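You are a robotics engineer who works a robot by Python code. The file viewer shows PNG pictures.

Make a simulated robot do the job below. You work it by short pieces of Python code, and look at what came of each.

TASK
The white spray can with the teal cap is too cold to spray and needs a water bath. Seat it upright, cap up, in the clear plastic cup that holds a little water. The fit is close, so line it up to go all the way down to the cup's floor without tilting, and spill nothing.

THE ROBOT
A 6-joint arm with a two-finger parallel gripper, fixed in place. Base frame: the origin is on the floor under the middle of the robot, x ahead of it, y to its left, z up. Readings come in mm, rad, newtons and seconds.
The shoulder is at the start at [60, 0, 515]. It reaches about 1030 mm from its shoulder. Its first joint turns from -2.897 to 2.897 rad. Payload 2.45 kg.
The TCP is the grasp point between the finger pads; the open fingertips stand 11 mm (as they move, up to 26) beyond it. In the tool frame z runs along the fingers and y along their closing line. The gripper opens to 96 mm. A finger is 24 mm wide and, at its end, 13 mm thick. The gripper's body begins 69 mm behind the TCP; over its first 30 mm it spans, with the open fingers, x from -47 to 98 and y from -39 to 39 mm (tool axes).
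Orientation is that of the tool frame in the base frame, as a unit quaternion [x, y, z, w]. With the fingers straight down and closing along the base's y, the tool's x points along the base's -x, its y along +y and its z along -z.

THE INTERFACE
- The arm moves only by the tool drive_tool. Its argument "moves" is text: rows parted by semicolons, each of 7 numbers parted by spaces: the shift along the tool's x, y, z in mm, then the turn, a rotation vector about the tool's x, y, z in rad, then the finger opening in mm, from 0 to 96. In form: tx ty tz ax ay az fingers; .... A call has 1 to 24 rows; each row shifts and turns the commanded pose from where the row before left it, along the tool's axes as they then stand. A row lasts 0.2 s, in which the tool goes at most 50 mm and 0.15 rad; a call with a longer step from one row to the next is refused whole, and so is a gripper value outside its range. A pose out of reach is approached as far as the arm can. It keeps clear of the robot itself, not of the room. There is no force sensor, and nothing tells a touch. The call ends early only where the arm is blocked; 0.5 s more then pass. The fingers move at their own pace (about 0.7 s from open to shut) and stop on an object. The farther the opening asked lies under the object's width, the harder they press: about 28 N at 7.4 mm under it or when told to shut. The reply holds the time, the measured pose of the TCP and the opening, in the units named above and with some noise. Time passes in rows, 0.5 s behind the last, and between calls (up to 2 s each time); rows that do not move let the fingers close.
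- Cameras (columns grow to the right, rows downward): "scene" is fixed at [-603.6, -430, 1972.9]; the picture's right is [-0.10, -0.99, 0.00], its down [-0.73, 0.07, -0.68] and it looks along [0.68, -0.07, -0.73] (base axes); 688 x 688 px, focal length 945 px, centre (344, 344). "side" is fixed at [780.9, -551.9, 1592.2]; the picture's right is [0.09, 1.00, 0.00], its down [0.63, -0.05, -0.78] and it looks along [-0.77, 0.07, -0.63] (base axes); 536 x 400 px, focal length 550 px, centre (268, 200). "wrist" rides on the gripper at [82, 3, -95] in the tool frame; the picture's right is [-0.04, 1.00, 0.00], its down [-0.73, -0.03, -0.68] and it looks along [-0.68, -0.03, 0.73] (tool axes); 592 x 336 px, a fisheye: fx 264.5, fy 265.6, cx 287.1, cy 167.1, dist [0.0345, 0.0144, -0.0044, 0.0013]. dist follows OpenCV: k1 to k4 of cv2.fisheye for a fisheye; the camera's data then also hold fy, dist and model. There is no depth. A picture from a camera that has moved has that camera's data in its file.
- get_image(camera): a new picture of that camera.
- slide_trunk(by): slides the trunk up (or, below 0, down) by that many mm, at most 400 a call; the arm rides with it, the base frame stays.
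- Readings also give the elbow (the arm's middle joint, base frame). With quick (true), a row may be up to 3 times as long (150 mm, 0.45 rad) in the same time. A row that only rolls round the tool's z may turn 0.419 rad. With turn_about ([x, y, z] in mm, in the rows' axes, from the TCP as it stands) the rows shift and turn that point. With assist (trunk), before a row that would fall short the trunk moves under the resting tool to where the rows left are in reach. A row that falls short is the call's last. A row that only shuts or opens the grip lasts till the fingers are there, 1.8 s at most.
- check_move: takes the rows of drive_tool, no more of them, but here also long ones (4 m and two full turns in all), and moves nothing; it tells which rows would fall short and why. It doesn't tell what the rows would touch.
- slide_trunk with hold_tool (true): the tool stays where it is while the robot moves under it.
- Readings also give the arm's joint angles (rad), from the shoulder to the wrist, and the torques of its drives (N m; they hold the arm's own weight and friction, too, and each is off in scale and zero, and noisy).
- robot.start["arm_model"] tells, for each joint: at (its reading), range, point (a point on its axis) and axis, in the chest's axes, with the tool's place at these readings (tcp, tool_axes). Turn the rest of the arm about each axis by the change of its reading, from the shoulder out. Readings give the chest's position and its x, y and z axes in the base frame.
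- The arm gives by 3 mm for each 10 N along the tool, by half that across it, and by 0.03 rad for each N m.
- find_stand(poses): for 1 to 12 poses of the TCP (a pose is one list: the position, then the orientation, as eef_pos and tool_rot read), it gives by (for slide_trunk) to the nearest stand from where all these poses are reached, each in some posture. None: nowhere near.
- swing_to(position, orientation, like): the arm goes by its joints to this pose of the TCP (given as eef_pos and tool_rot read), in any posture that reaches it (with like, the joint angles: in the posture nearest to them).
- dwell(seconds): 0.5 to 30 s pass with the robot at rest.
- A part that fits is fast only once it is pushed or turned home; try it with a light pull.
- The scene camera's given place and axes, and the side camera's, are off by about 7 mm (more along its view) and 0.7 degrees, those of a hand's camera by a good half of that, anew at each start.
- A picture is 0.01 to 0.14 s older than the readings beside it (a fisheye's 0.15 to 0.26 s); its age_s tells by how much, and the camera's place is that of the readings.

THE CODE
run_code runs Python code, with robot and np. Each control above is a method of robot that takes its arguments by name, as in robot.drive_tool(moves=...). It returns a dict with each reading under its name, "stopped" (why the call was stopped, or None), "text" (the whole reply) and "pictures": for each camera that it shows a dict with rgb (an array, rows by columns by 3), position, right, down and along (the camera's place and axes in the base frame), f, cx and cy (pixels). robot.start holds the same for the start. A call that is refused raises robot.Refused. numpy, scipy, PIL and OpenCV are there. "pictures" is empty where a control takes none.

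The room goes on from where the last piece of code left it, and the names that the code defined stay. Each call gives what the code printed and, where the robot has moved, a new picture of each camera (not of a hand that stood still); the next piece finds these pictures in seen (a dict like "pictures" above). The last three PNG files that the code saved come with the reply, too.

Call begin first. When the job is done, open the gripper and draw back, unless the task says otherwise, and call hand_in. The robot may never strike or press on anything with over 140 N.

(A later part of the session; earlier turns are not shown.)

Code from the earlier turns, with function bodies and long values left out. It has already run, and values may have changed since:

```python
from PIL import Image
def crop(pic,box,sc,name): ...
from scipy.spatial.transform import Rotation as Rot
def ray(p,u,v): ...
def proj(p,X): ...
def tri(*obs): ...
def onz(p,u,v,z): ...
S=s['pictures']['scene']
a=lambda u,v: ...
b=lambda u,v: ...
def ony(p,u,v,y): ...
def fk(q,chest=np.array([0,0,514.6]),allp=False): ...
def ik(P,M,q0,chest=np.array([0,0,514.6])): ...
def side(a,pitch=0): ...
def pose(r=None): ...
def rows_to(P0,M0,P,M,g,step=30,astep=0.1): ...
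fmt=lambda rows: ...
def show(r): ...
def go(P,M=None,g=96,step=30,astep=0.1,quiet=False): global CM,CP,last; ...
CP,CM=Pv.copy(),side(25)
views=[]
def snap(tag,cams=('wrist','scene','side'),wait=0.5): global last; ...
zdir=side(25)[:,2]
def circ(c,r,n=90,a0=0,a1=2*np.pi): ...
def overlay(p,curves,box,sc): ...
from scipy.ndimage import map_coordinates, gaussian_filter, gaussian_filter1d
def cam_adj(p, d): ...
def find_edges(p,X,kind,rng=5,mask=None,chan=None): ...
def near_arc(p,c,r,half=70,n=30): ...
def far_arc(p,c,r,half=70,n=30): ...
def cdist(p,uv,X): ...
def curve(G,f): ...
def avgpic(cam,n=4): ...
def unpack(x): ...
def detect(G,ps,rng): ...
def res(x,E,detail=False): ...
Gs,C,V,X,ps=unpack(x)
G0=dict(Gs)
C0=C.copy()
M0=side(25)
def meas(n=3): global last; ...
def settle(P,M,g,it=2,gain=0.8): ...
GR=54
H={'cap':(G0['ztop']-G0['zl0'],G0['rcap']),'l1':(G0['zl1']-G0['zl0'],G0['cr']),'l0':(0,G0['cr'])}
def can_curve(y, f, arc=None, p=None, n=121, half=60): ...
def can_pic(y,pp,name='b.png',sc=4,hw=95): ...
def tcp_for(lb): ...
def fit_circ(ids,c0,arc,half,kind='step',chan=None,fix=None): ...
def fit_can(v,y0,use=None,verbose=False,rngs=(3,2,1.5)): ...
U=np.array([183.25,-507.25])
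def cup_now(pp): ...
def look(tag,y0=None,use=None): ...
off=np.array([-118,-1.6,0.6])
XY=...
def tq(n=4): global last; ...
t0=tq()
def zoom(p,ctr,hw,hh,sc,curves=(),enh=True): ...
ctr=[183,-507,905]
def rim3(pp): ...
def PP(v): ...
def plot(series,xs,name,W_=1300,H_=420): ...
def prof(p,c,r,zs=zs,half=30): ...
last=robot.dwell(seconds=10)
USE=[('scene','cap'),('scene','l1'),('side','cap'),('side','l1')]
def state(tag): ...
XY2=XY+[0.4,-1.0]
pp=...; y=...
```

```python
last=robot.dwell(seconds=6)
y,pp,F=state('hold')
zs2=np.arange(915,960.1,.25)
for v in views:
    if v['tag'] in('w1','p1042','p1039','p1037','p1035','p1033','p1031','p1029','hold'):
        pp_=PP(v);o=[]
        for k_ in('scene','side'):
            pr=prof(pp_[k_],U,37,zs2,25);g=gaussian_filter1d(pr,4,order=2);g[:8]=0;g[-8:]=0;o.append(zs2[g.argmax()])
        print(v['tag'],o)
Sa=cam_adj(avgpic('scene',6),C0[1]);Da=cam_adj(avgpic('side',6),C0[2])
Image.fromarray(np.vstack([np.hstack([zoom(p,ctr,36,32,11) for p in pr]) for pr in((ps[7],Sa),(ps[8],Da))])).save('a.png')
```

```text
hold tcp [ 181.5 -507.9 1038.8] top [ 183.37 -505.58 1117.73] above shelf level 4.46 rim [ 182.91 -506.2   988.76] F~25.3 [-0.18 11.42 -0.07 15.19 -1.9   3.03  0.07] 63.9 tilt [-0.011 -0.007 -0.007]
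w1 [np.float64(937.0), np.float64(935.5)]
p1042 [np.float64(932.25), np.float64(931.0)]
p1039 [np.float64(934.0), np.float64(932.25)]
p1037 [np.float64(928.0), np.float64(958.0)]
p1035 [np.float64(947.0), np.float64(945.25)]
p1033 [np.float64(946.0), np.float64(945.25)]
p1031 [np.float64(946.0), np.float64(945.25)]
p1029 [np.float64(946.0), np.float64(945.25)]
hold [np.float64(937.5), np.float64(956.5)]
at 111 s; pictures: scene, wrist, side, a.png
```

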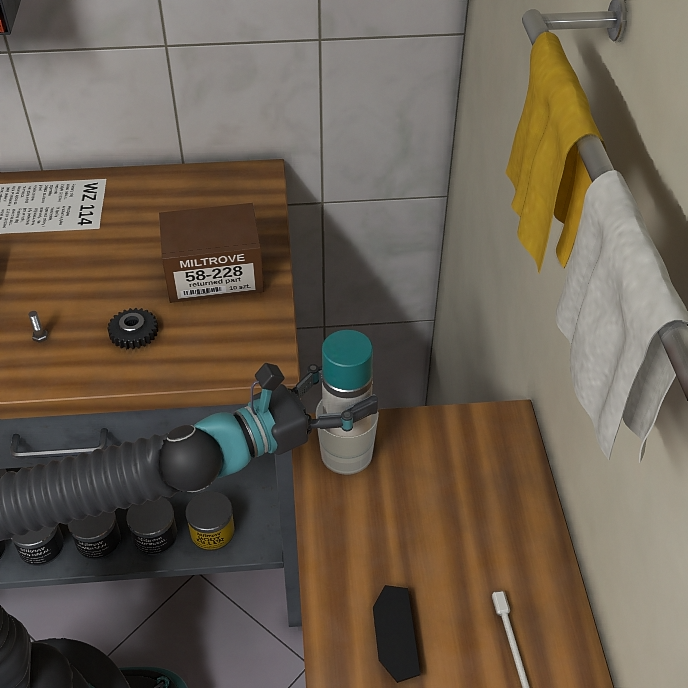

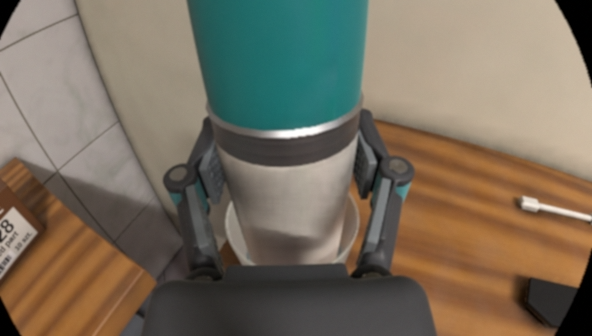

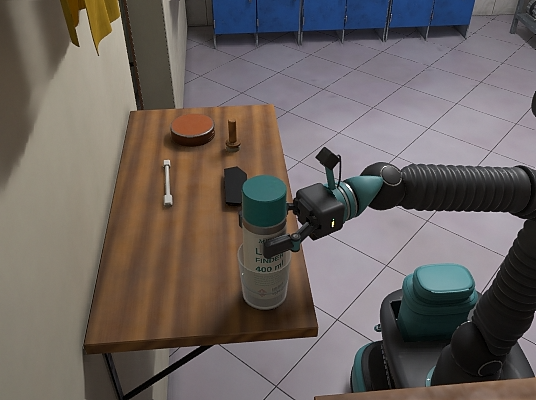

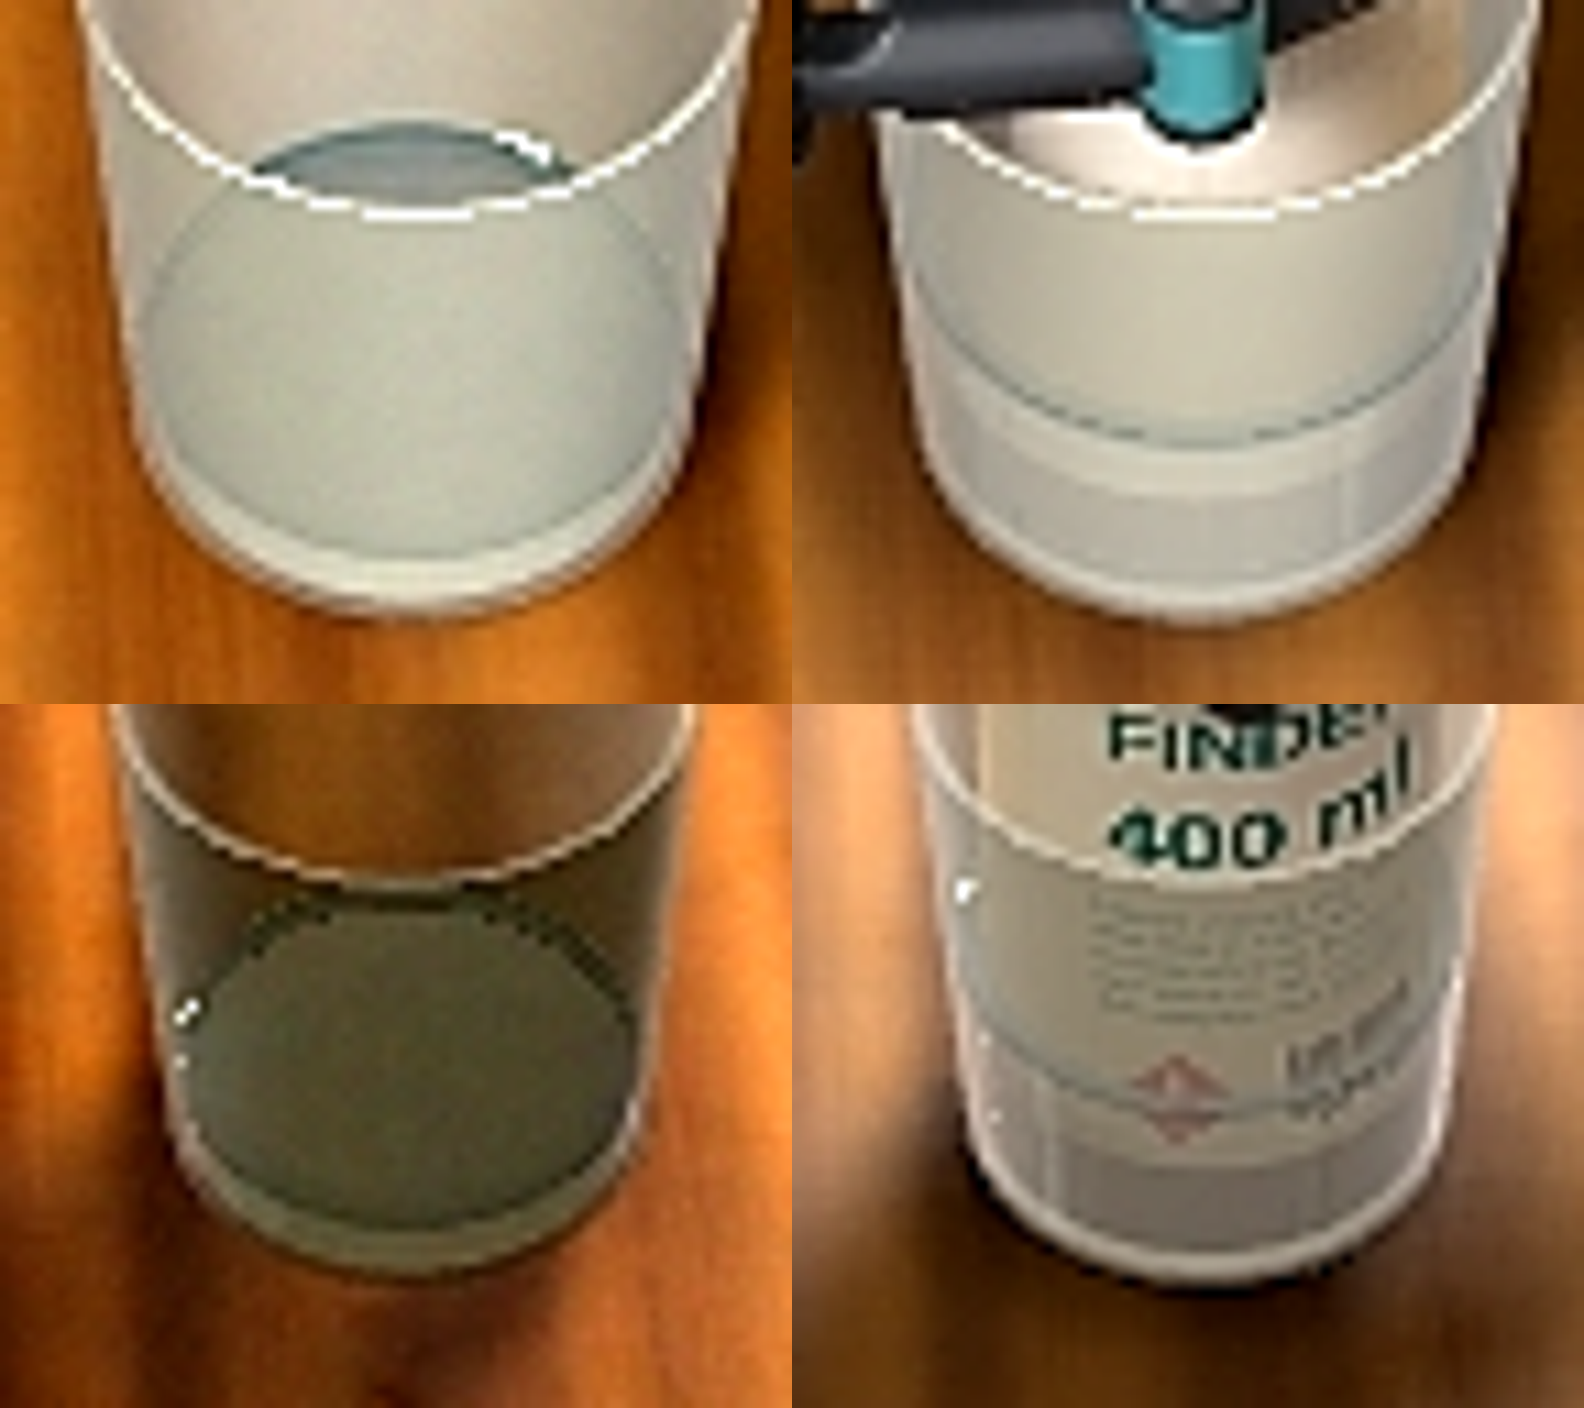

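```python
for a_ in (29,21,25):
    go([*XY2,1029],side(a_),GR,astep=0.015,quiet=True)
    y,pp,F=state('tw%g'%a_)
can_pic(y,pp)
```

```text
tw29 tcp [ 181.6 -505.  1038.7] top [ 183.38 -505.23 1117.73] above shelf level 4.46 rim [ 182.9  -505.67  988.83] F~24.7 [ 0.27 11.58 -0.01 14.81 -2.38  2.67 -0.02] 63.9 tilt [-0.011 -0.005  0.058]
tw21 tcp [ 181.6 -507.  1035.8] top [ 183.61 -505.25 1117.74] above shelf level 4.47 rim [ 183.05 -505.28  988.77] F~20.2 [ 0.07  9.79 -0.07 12.13 -1.34  2.34 -0.1 ] 63.9 tilt [-0.012 -0.004 -0.067]
tw25 tcp [ 181.6 -505.2 1035.4] top [ 182.77 -505.04 1117.7 ] above shelf level 4.43 rim [ 182.18 -505.1   988.76] F~21.0 [ 0.5  10.59  0.04 12.57 -1.72  2.38 -0.08] 63.9 tilt [-0.011 -0.007 -0.007]
at 122 s; pictures: scene, wrist, side, b.png
```

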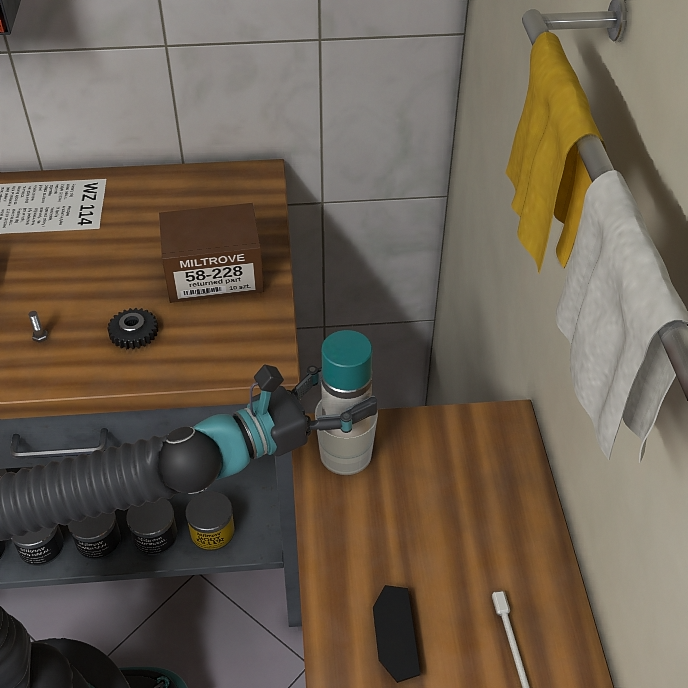

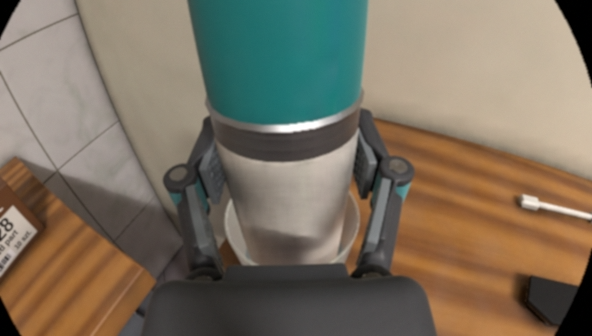

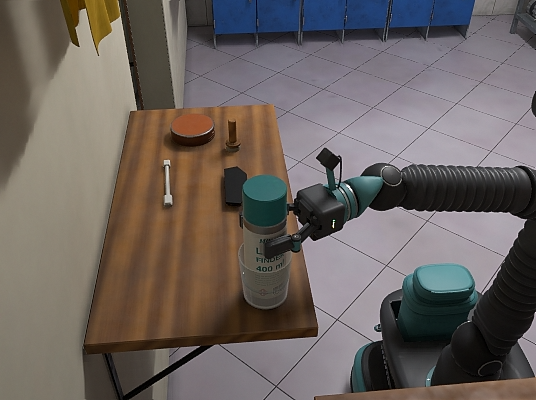

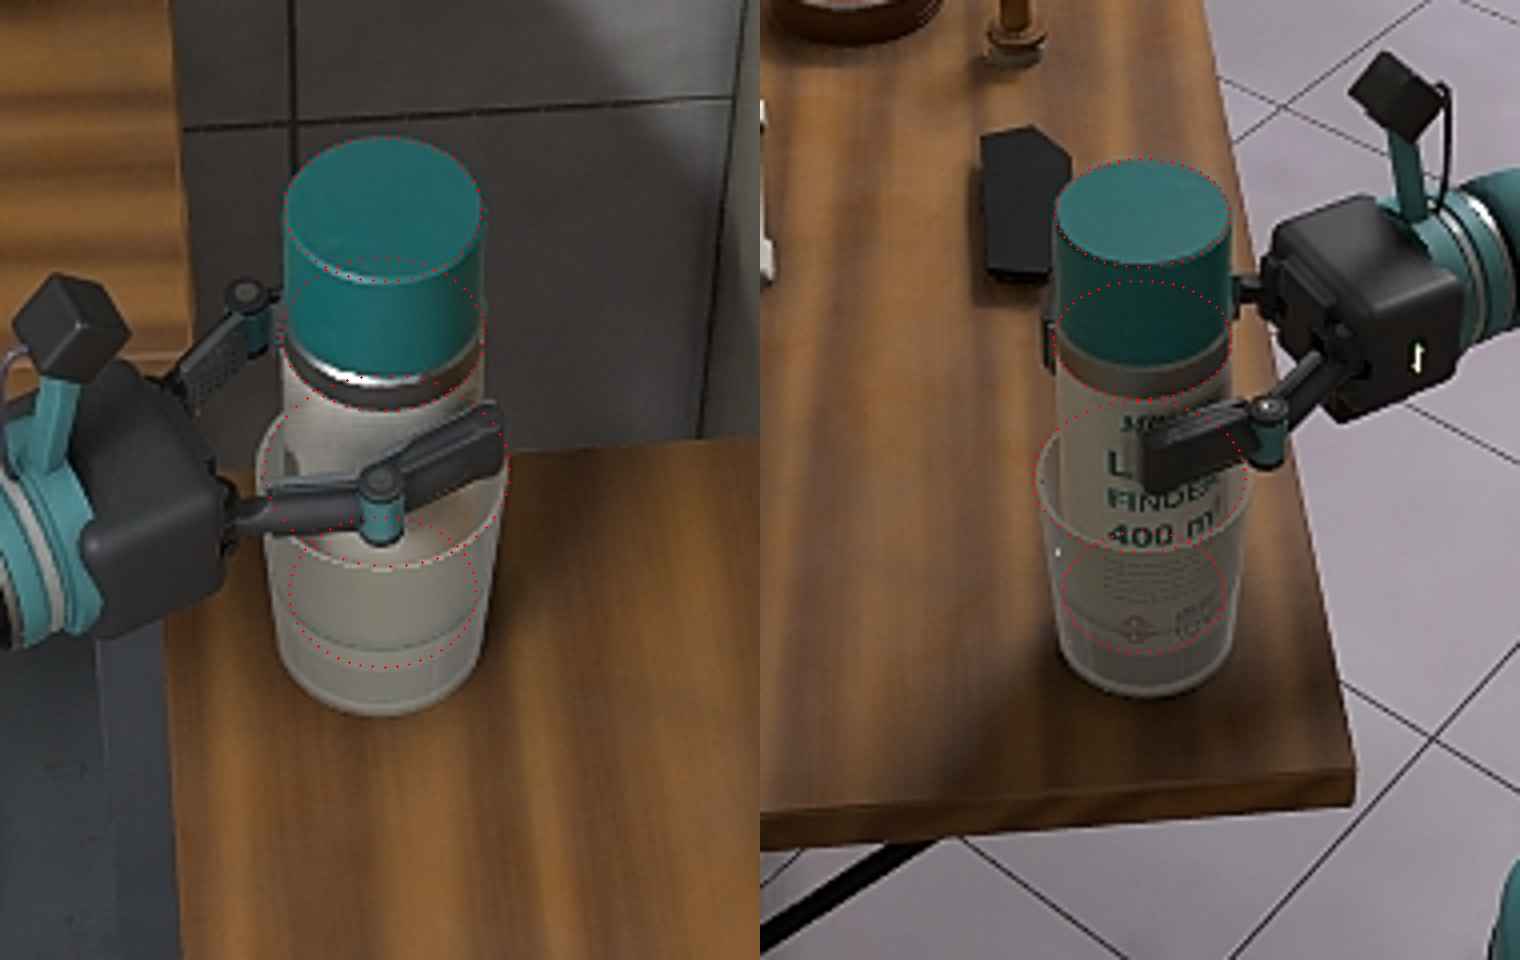

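```python
off=np.array([-114,-1.6,0.6])
go([XY2[0]-.5,XY2[1]+1.5,1035],M0,GR,step=1,quiet=True)
y,pp,F=state('unload')
last=robot.drive_tool(moves='; '.join('0 0 0 0 0 0 %g'%g for g in (60,64,68,74,82,96,96,96)));show(last)
y,pp,F=state('open')
can_pic(y,pp)
```

```text
unload tcp [ 181.1 -507.1 1036.9] top [ 183.26 -506.81 1118.07] above shelf level 4.80 rim [ 182.16 -505.6   988.94] F~6.8 [ 0.31  4.08  0.    4.07 -0.71  0.76 -0.05] 63.9 tilt [-0.004 -0.004 -0.002]
{'t': 129.1, 'eef_pos': [181.4, -507.8, 1035.7], 'tool_rot': [0.595, -0.38, 0.597, 0.38], 'gripper_width': 95.5, 'joint angles': [1.478, -0.246, 0.0, 1.642, 1.117, 0.382, 2.056], 'joint torques': [-0.24, -6.73, 0.17, -12.17, 0.56, -0.74, 0.01], 'chest position': [-0.4, -0.5, 514.6], 'stopped': None}
open tcp [ 181.4 -507.8 1035.7] top [ 183.32 -506.77 1118.08] above shelf level 4.81 rim [ 182.16 -505.15  988.93] F~3.5 [ 0.01  1.96  0.    2.11 -0.28  0.58 -0.01] 95.5 tilt [-0.    -0.    -0.003]
at 131 s; pictures: scene, wrist, side, b.png
```

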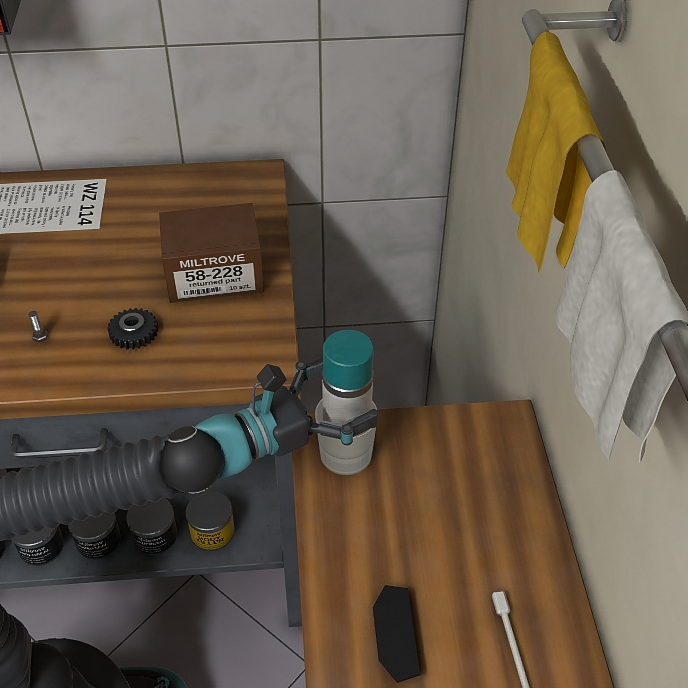

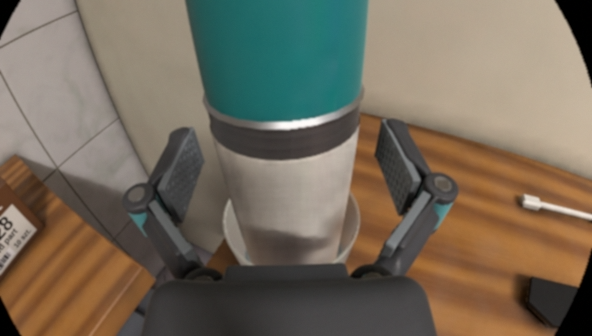

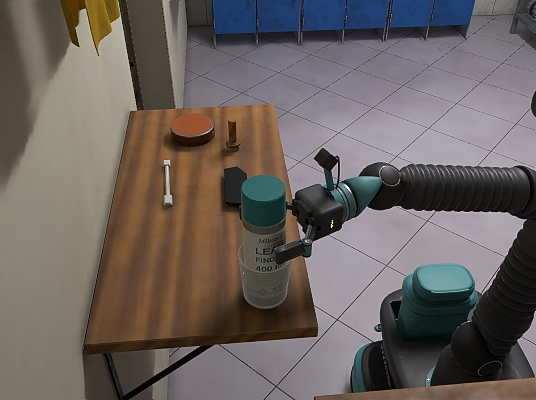

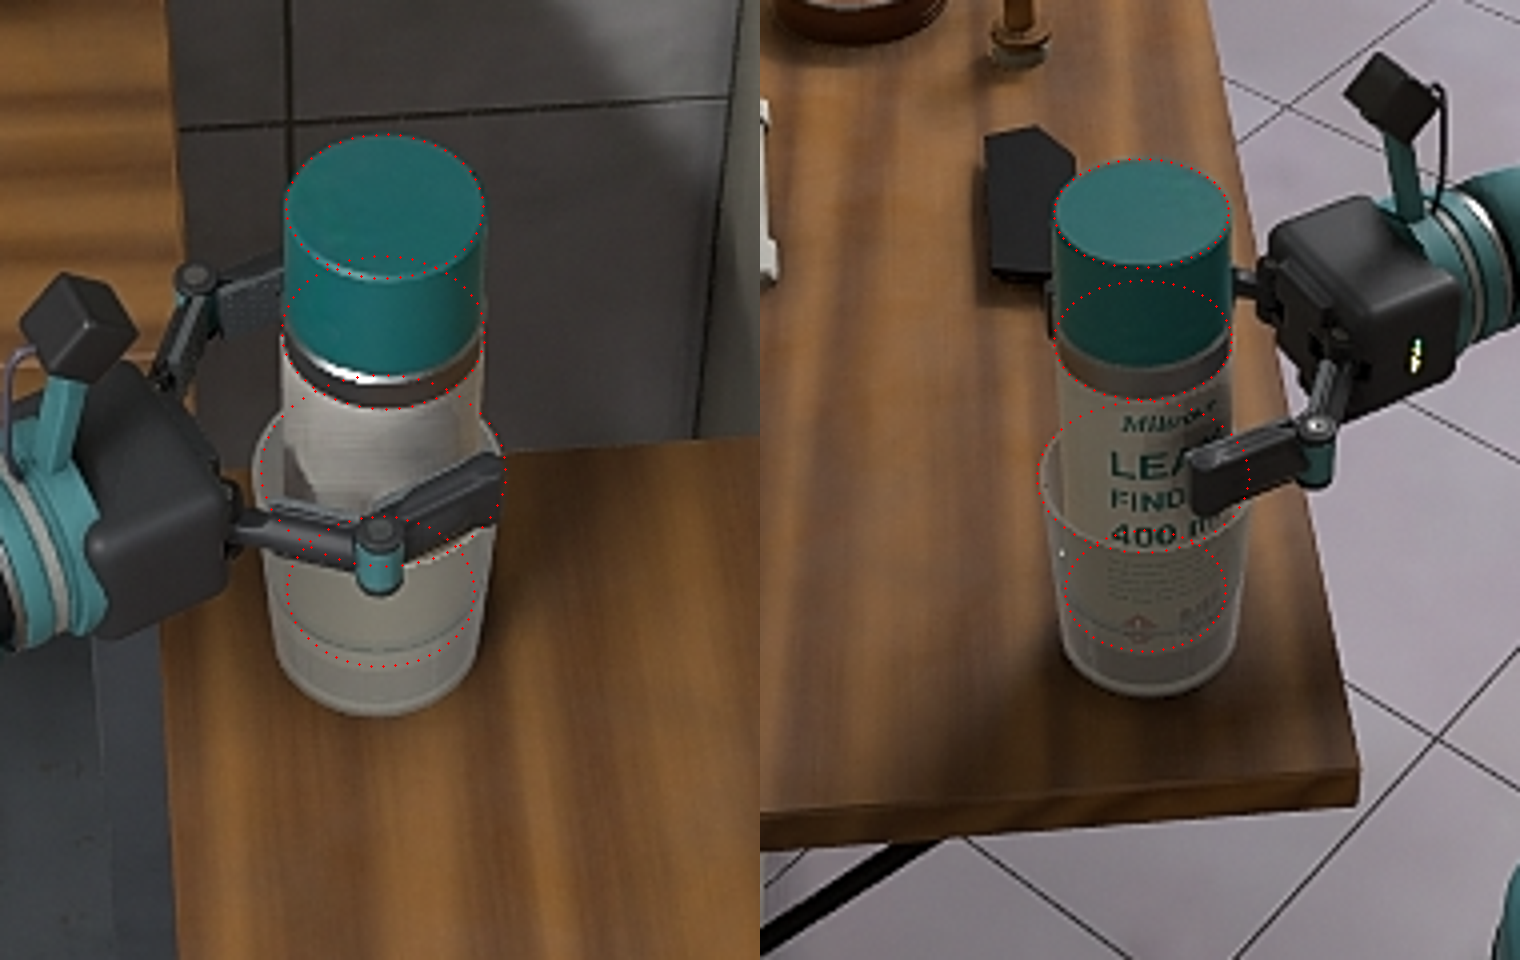

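```python
P1=CP-zdir*75+[0,0,15]
P2=np.array([70,-440,1075.])
r=robot.check_move(moves=fmt(rows_to(CP,CM,P1,M0,96)+rows_to(P1,M0,P2,side(50),96)));print(r['text'])
r1=robot.check_move(moves=fmt(rows_to(CP,CM,P1,M0,96)));print(r1['text'])
if 'every row' in r1['text']:
    go(P1,M0,96,step=10)
    v=snap('back');crop(v['wrist'],(180,100,400,300),5,'a.png')
```

```text
every row is in reach
every row is in reach
{'t': 133.0, 'eef_pos': [149.3, -438.9, 1051.0], 'tool_rot': [0.596, -0.38, 0.596, 0.38], 'gripper_width': 95.5, 'joint angles': [1.587, -0.396, 0.0, 1.71, 1.087, 0.513, 2.114], 'joint torques': [-0.09, -2.29, 0.25, -12.21, 0.6, -0.76, 0.03], 'chest position': [-0.4, -0.5, 514.6], 'stopped': None}
 err [-1.1  0.2  1. ] [-0.     -0.     -0.0007]
at 134 s; pictures: scene, wrist, side, a.png
```

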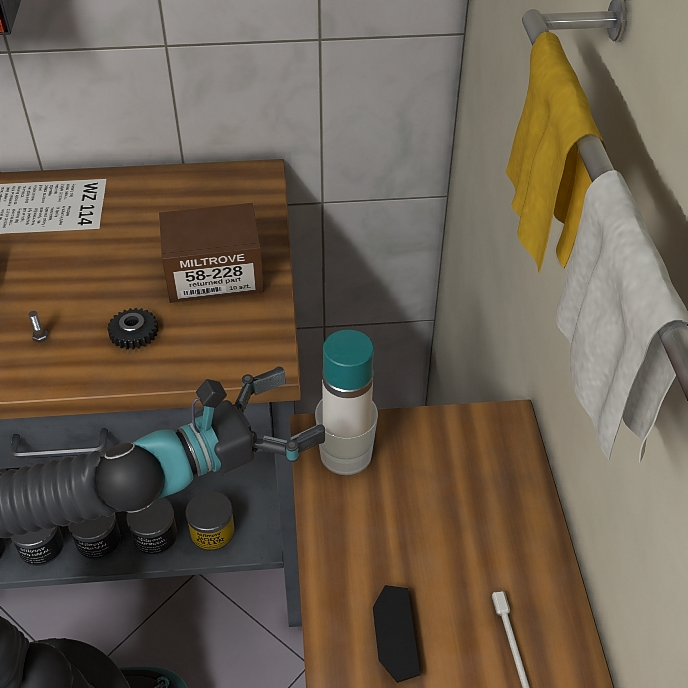

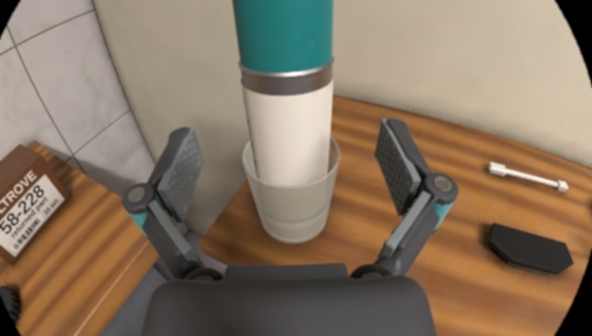

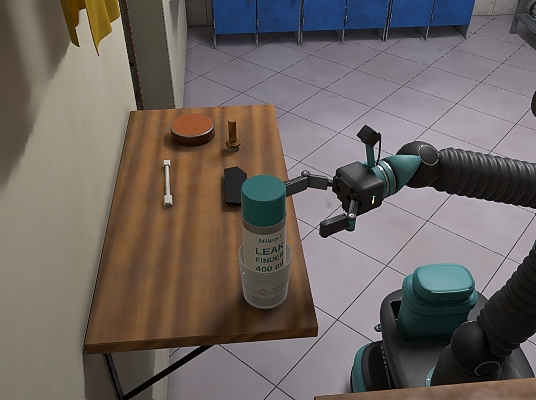

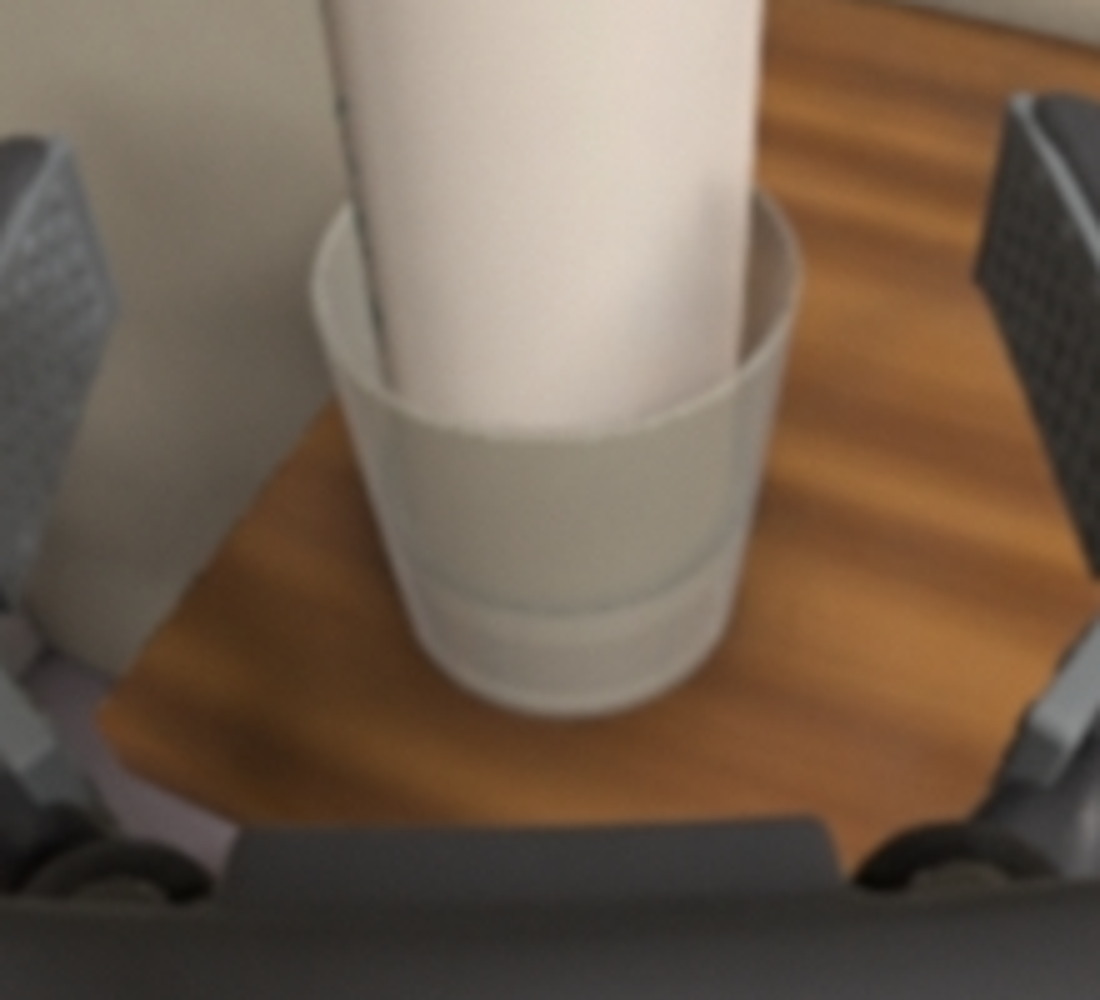

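```python
go([50,-430,1090],side(50),96,step=15)
def final(tag):
    v=snap(tag);v['scene']=avgpic('scene',4);v['side']=avgpic('side',4)
    y,pp=fit_can(v,[182.2,-505.2,922.2,0.004,-0.007],USE);r=rim3(pp)
    top=y[:3]+np.array([y[3],y[4],1])*H['cap'][0]
    print(tag,'top',top.round(2),'above shelf level %.2f'%(y[2]-G0['zl0']),'rim',r.round(2),'tilt deg %.2f'%np.degrees(np.linalg.norm(top[:2]-r[:2])/215), 'fit tilt',np.degrees(y[3:]).round(2))
    return y,pp,v
y,pp,v=final('f0')
last=robot.dwell(seconds=20)
y,pp,v=final('f1')
Image.fromarray(np.hstack([overlay(pp['scene'],[],(280,310,420,510),5),overlay(pp['side'],[],(195,150,335,350),5)])).save('a.png')
d=np.abs(v['scene']['rgb'].astype(int)-S['rgb']).max(2);Image.fromarray(np.clip(d*4,0,255).astype(np.uint8)).save('b.png')
```

```text
{'t': 135.6, 'eef_pos': [47.7, -430.0, 1089.2], 'tool_rot': [0.665, -0.243, 0.664, 0.243], 'gripper_width': 95.5, 'joint angles': [2.133, -0.126, 0.0, 1.381, 1.527, 1.442, 1.89], 'joint torques': [-0.56, -8.01, 0.19, -10.44, 1.64, -0.45, 0.01], 'chest position': [-0.4, -0.5, 514.6], 'stopped': None}
 err [-2.3  0.  -0.8] [ 0.0005  0.0013 -0.003 ]
f0 top [ 183.26 -506.77 1118.05] above shelf level 4.78 rim [ 181.91 -505.12  988.74] tilt deg 0.57 fit tilt [ 0.06 -0.1 ]
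f1 top [ 183.29 -506.78 1118.05] above shelf level 4.78 rim [ 181.92 -505.12  988.75] tilt deg 0.57 fit tilt [ 0.11 -0.13]
at 157 s; pictures: scene, wrist, side, a.png, b.png
```

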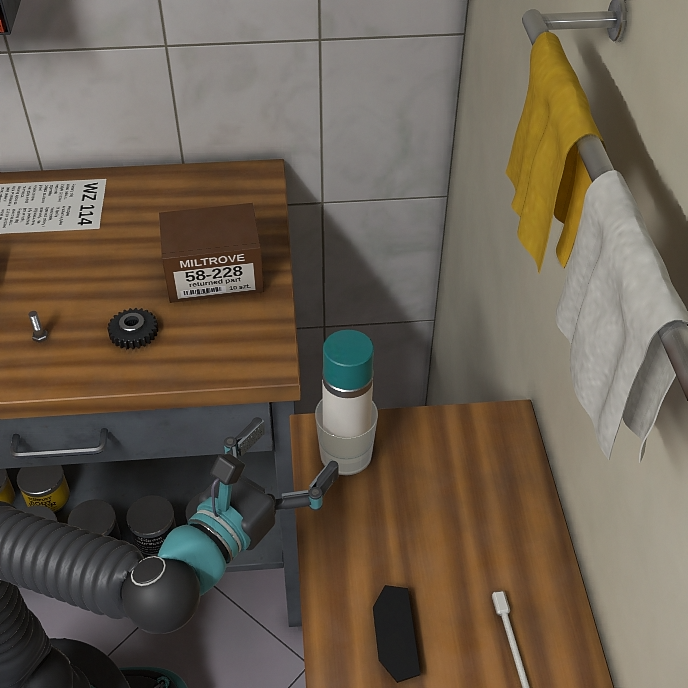

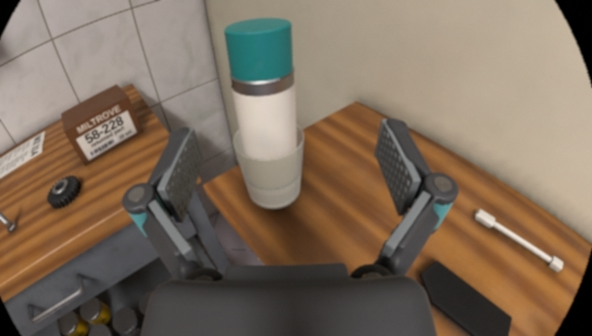

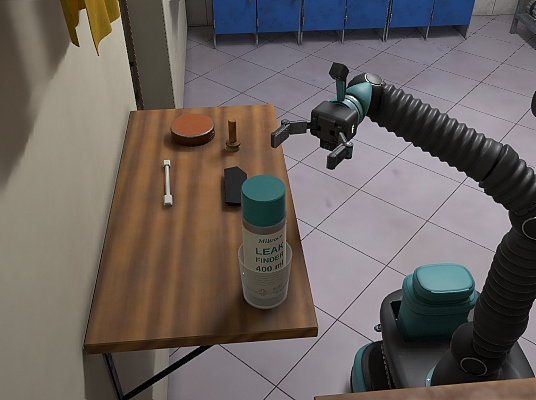

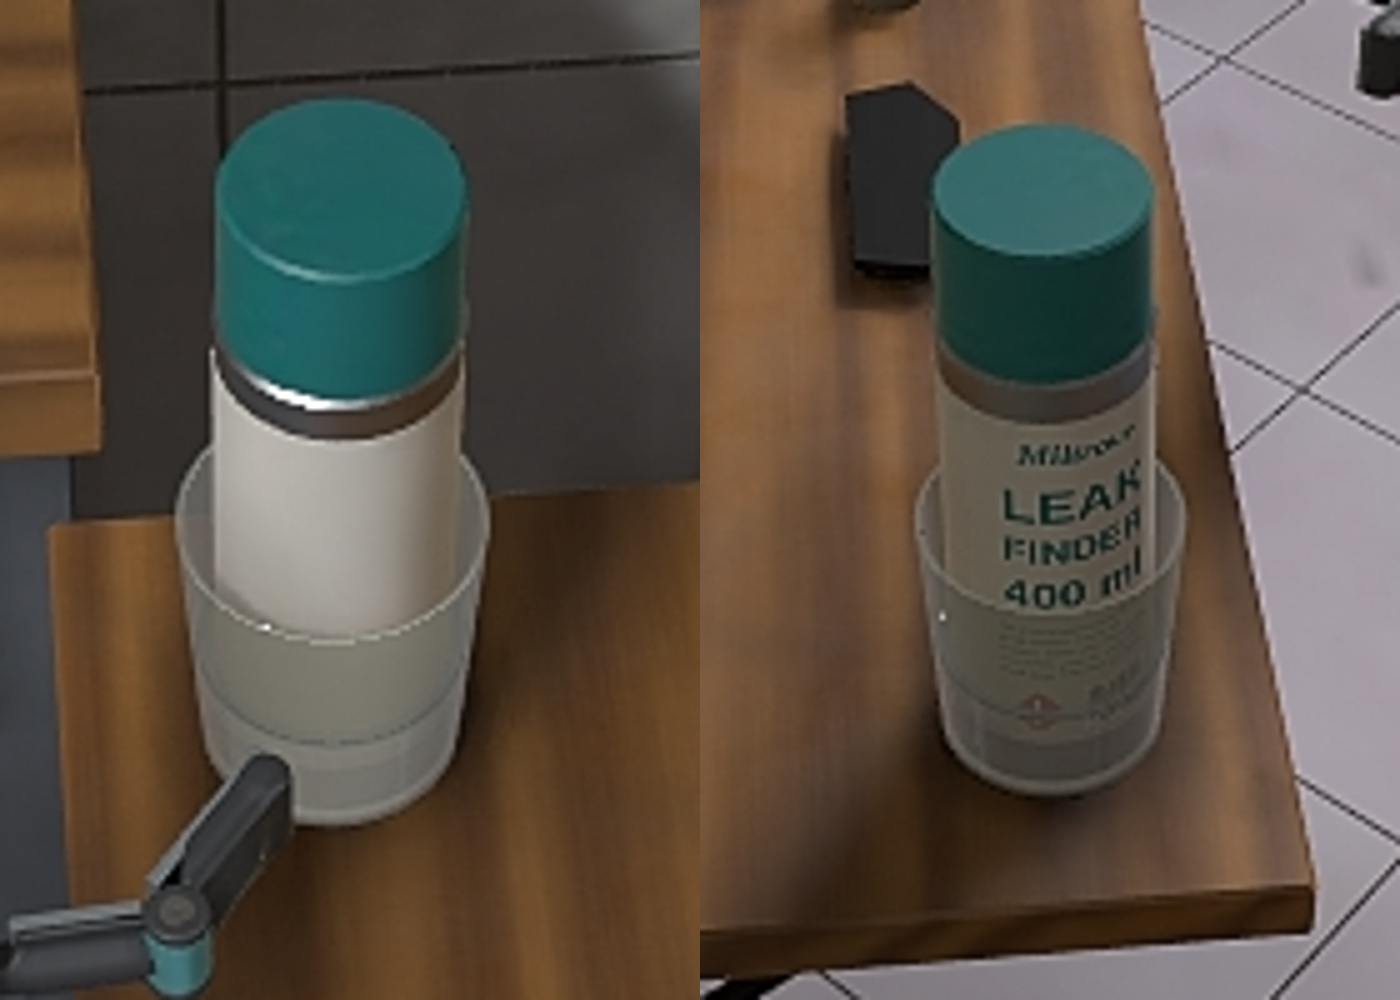

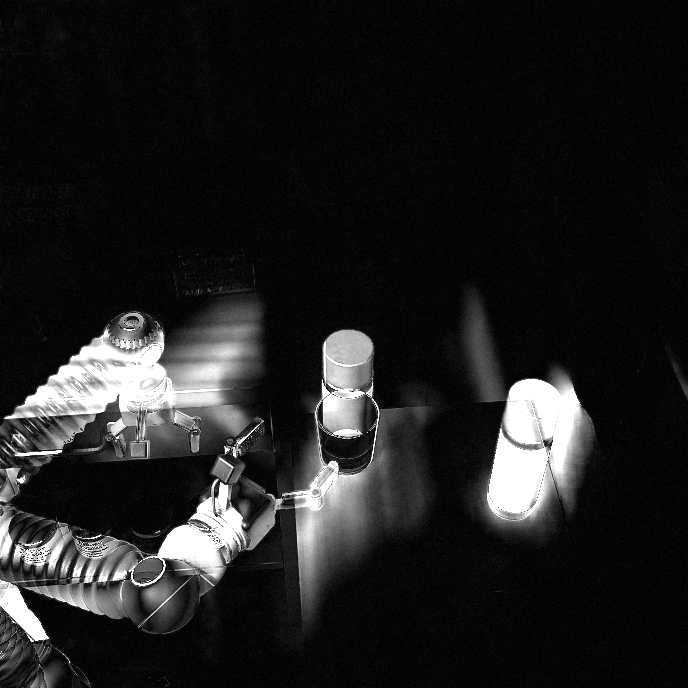

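Request:
hand_in()

```text
Handed in.
```

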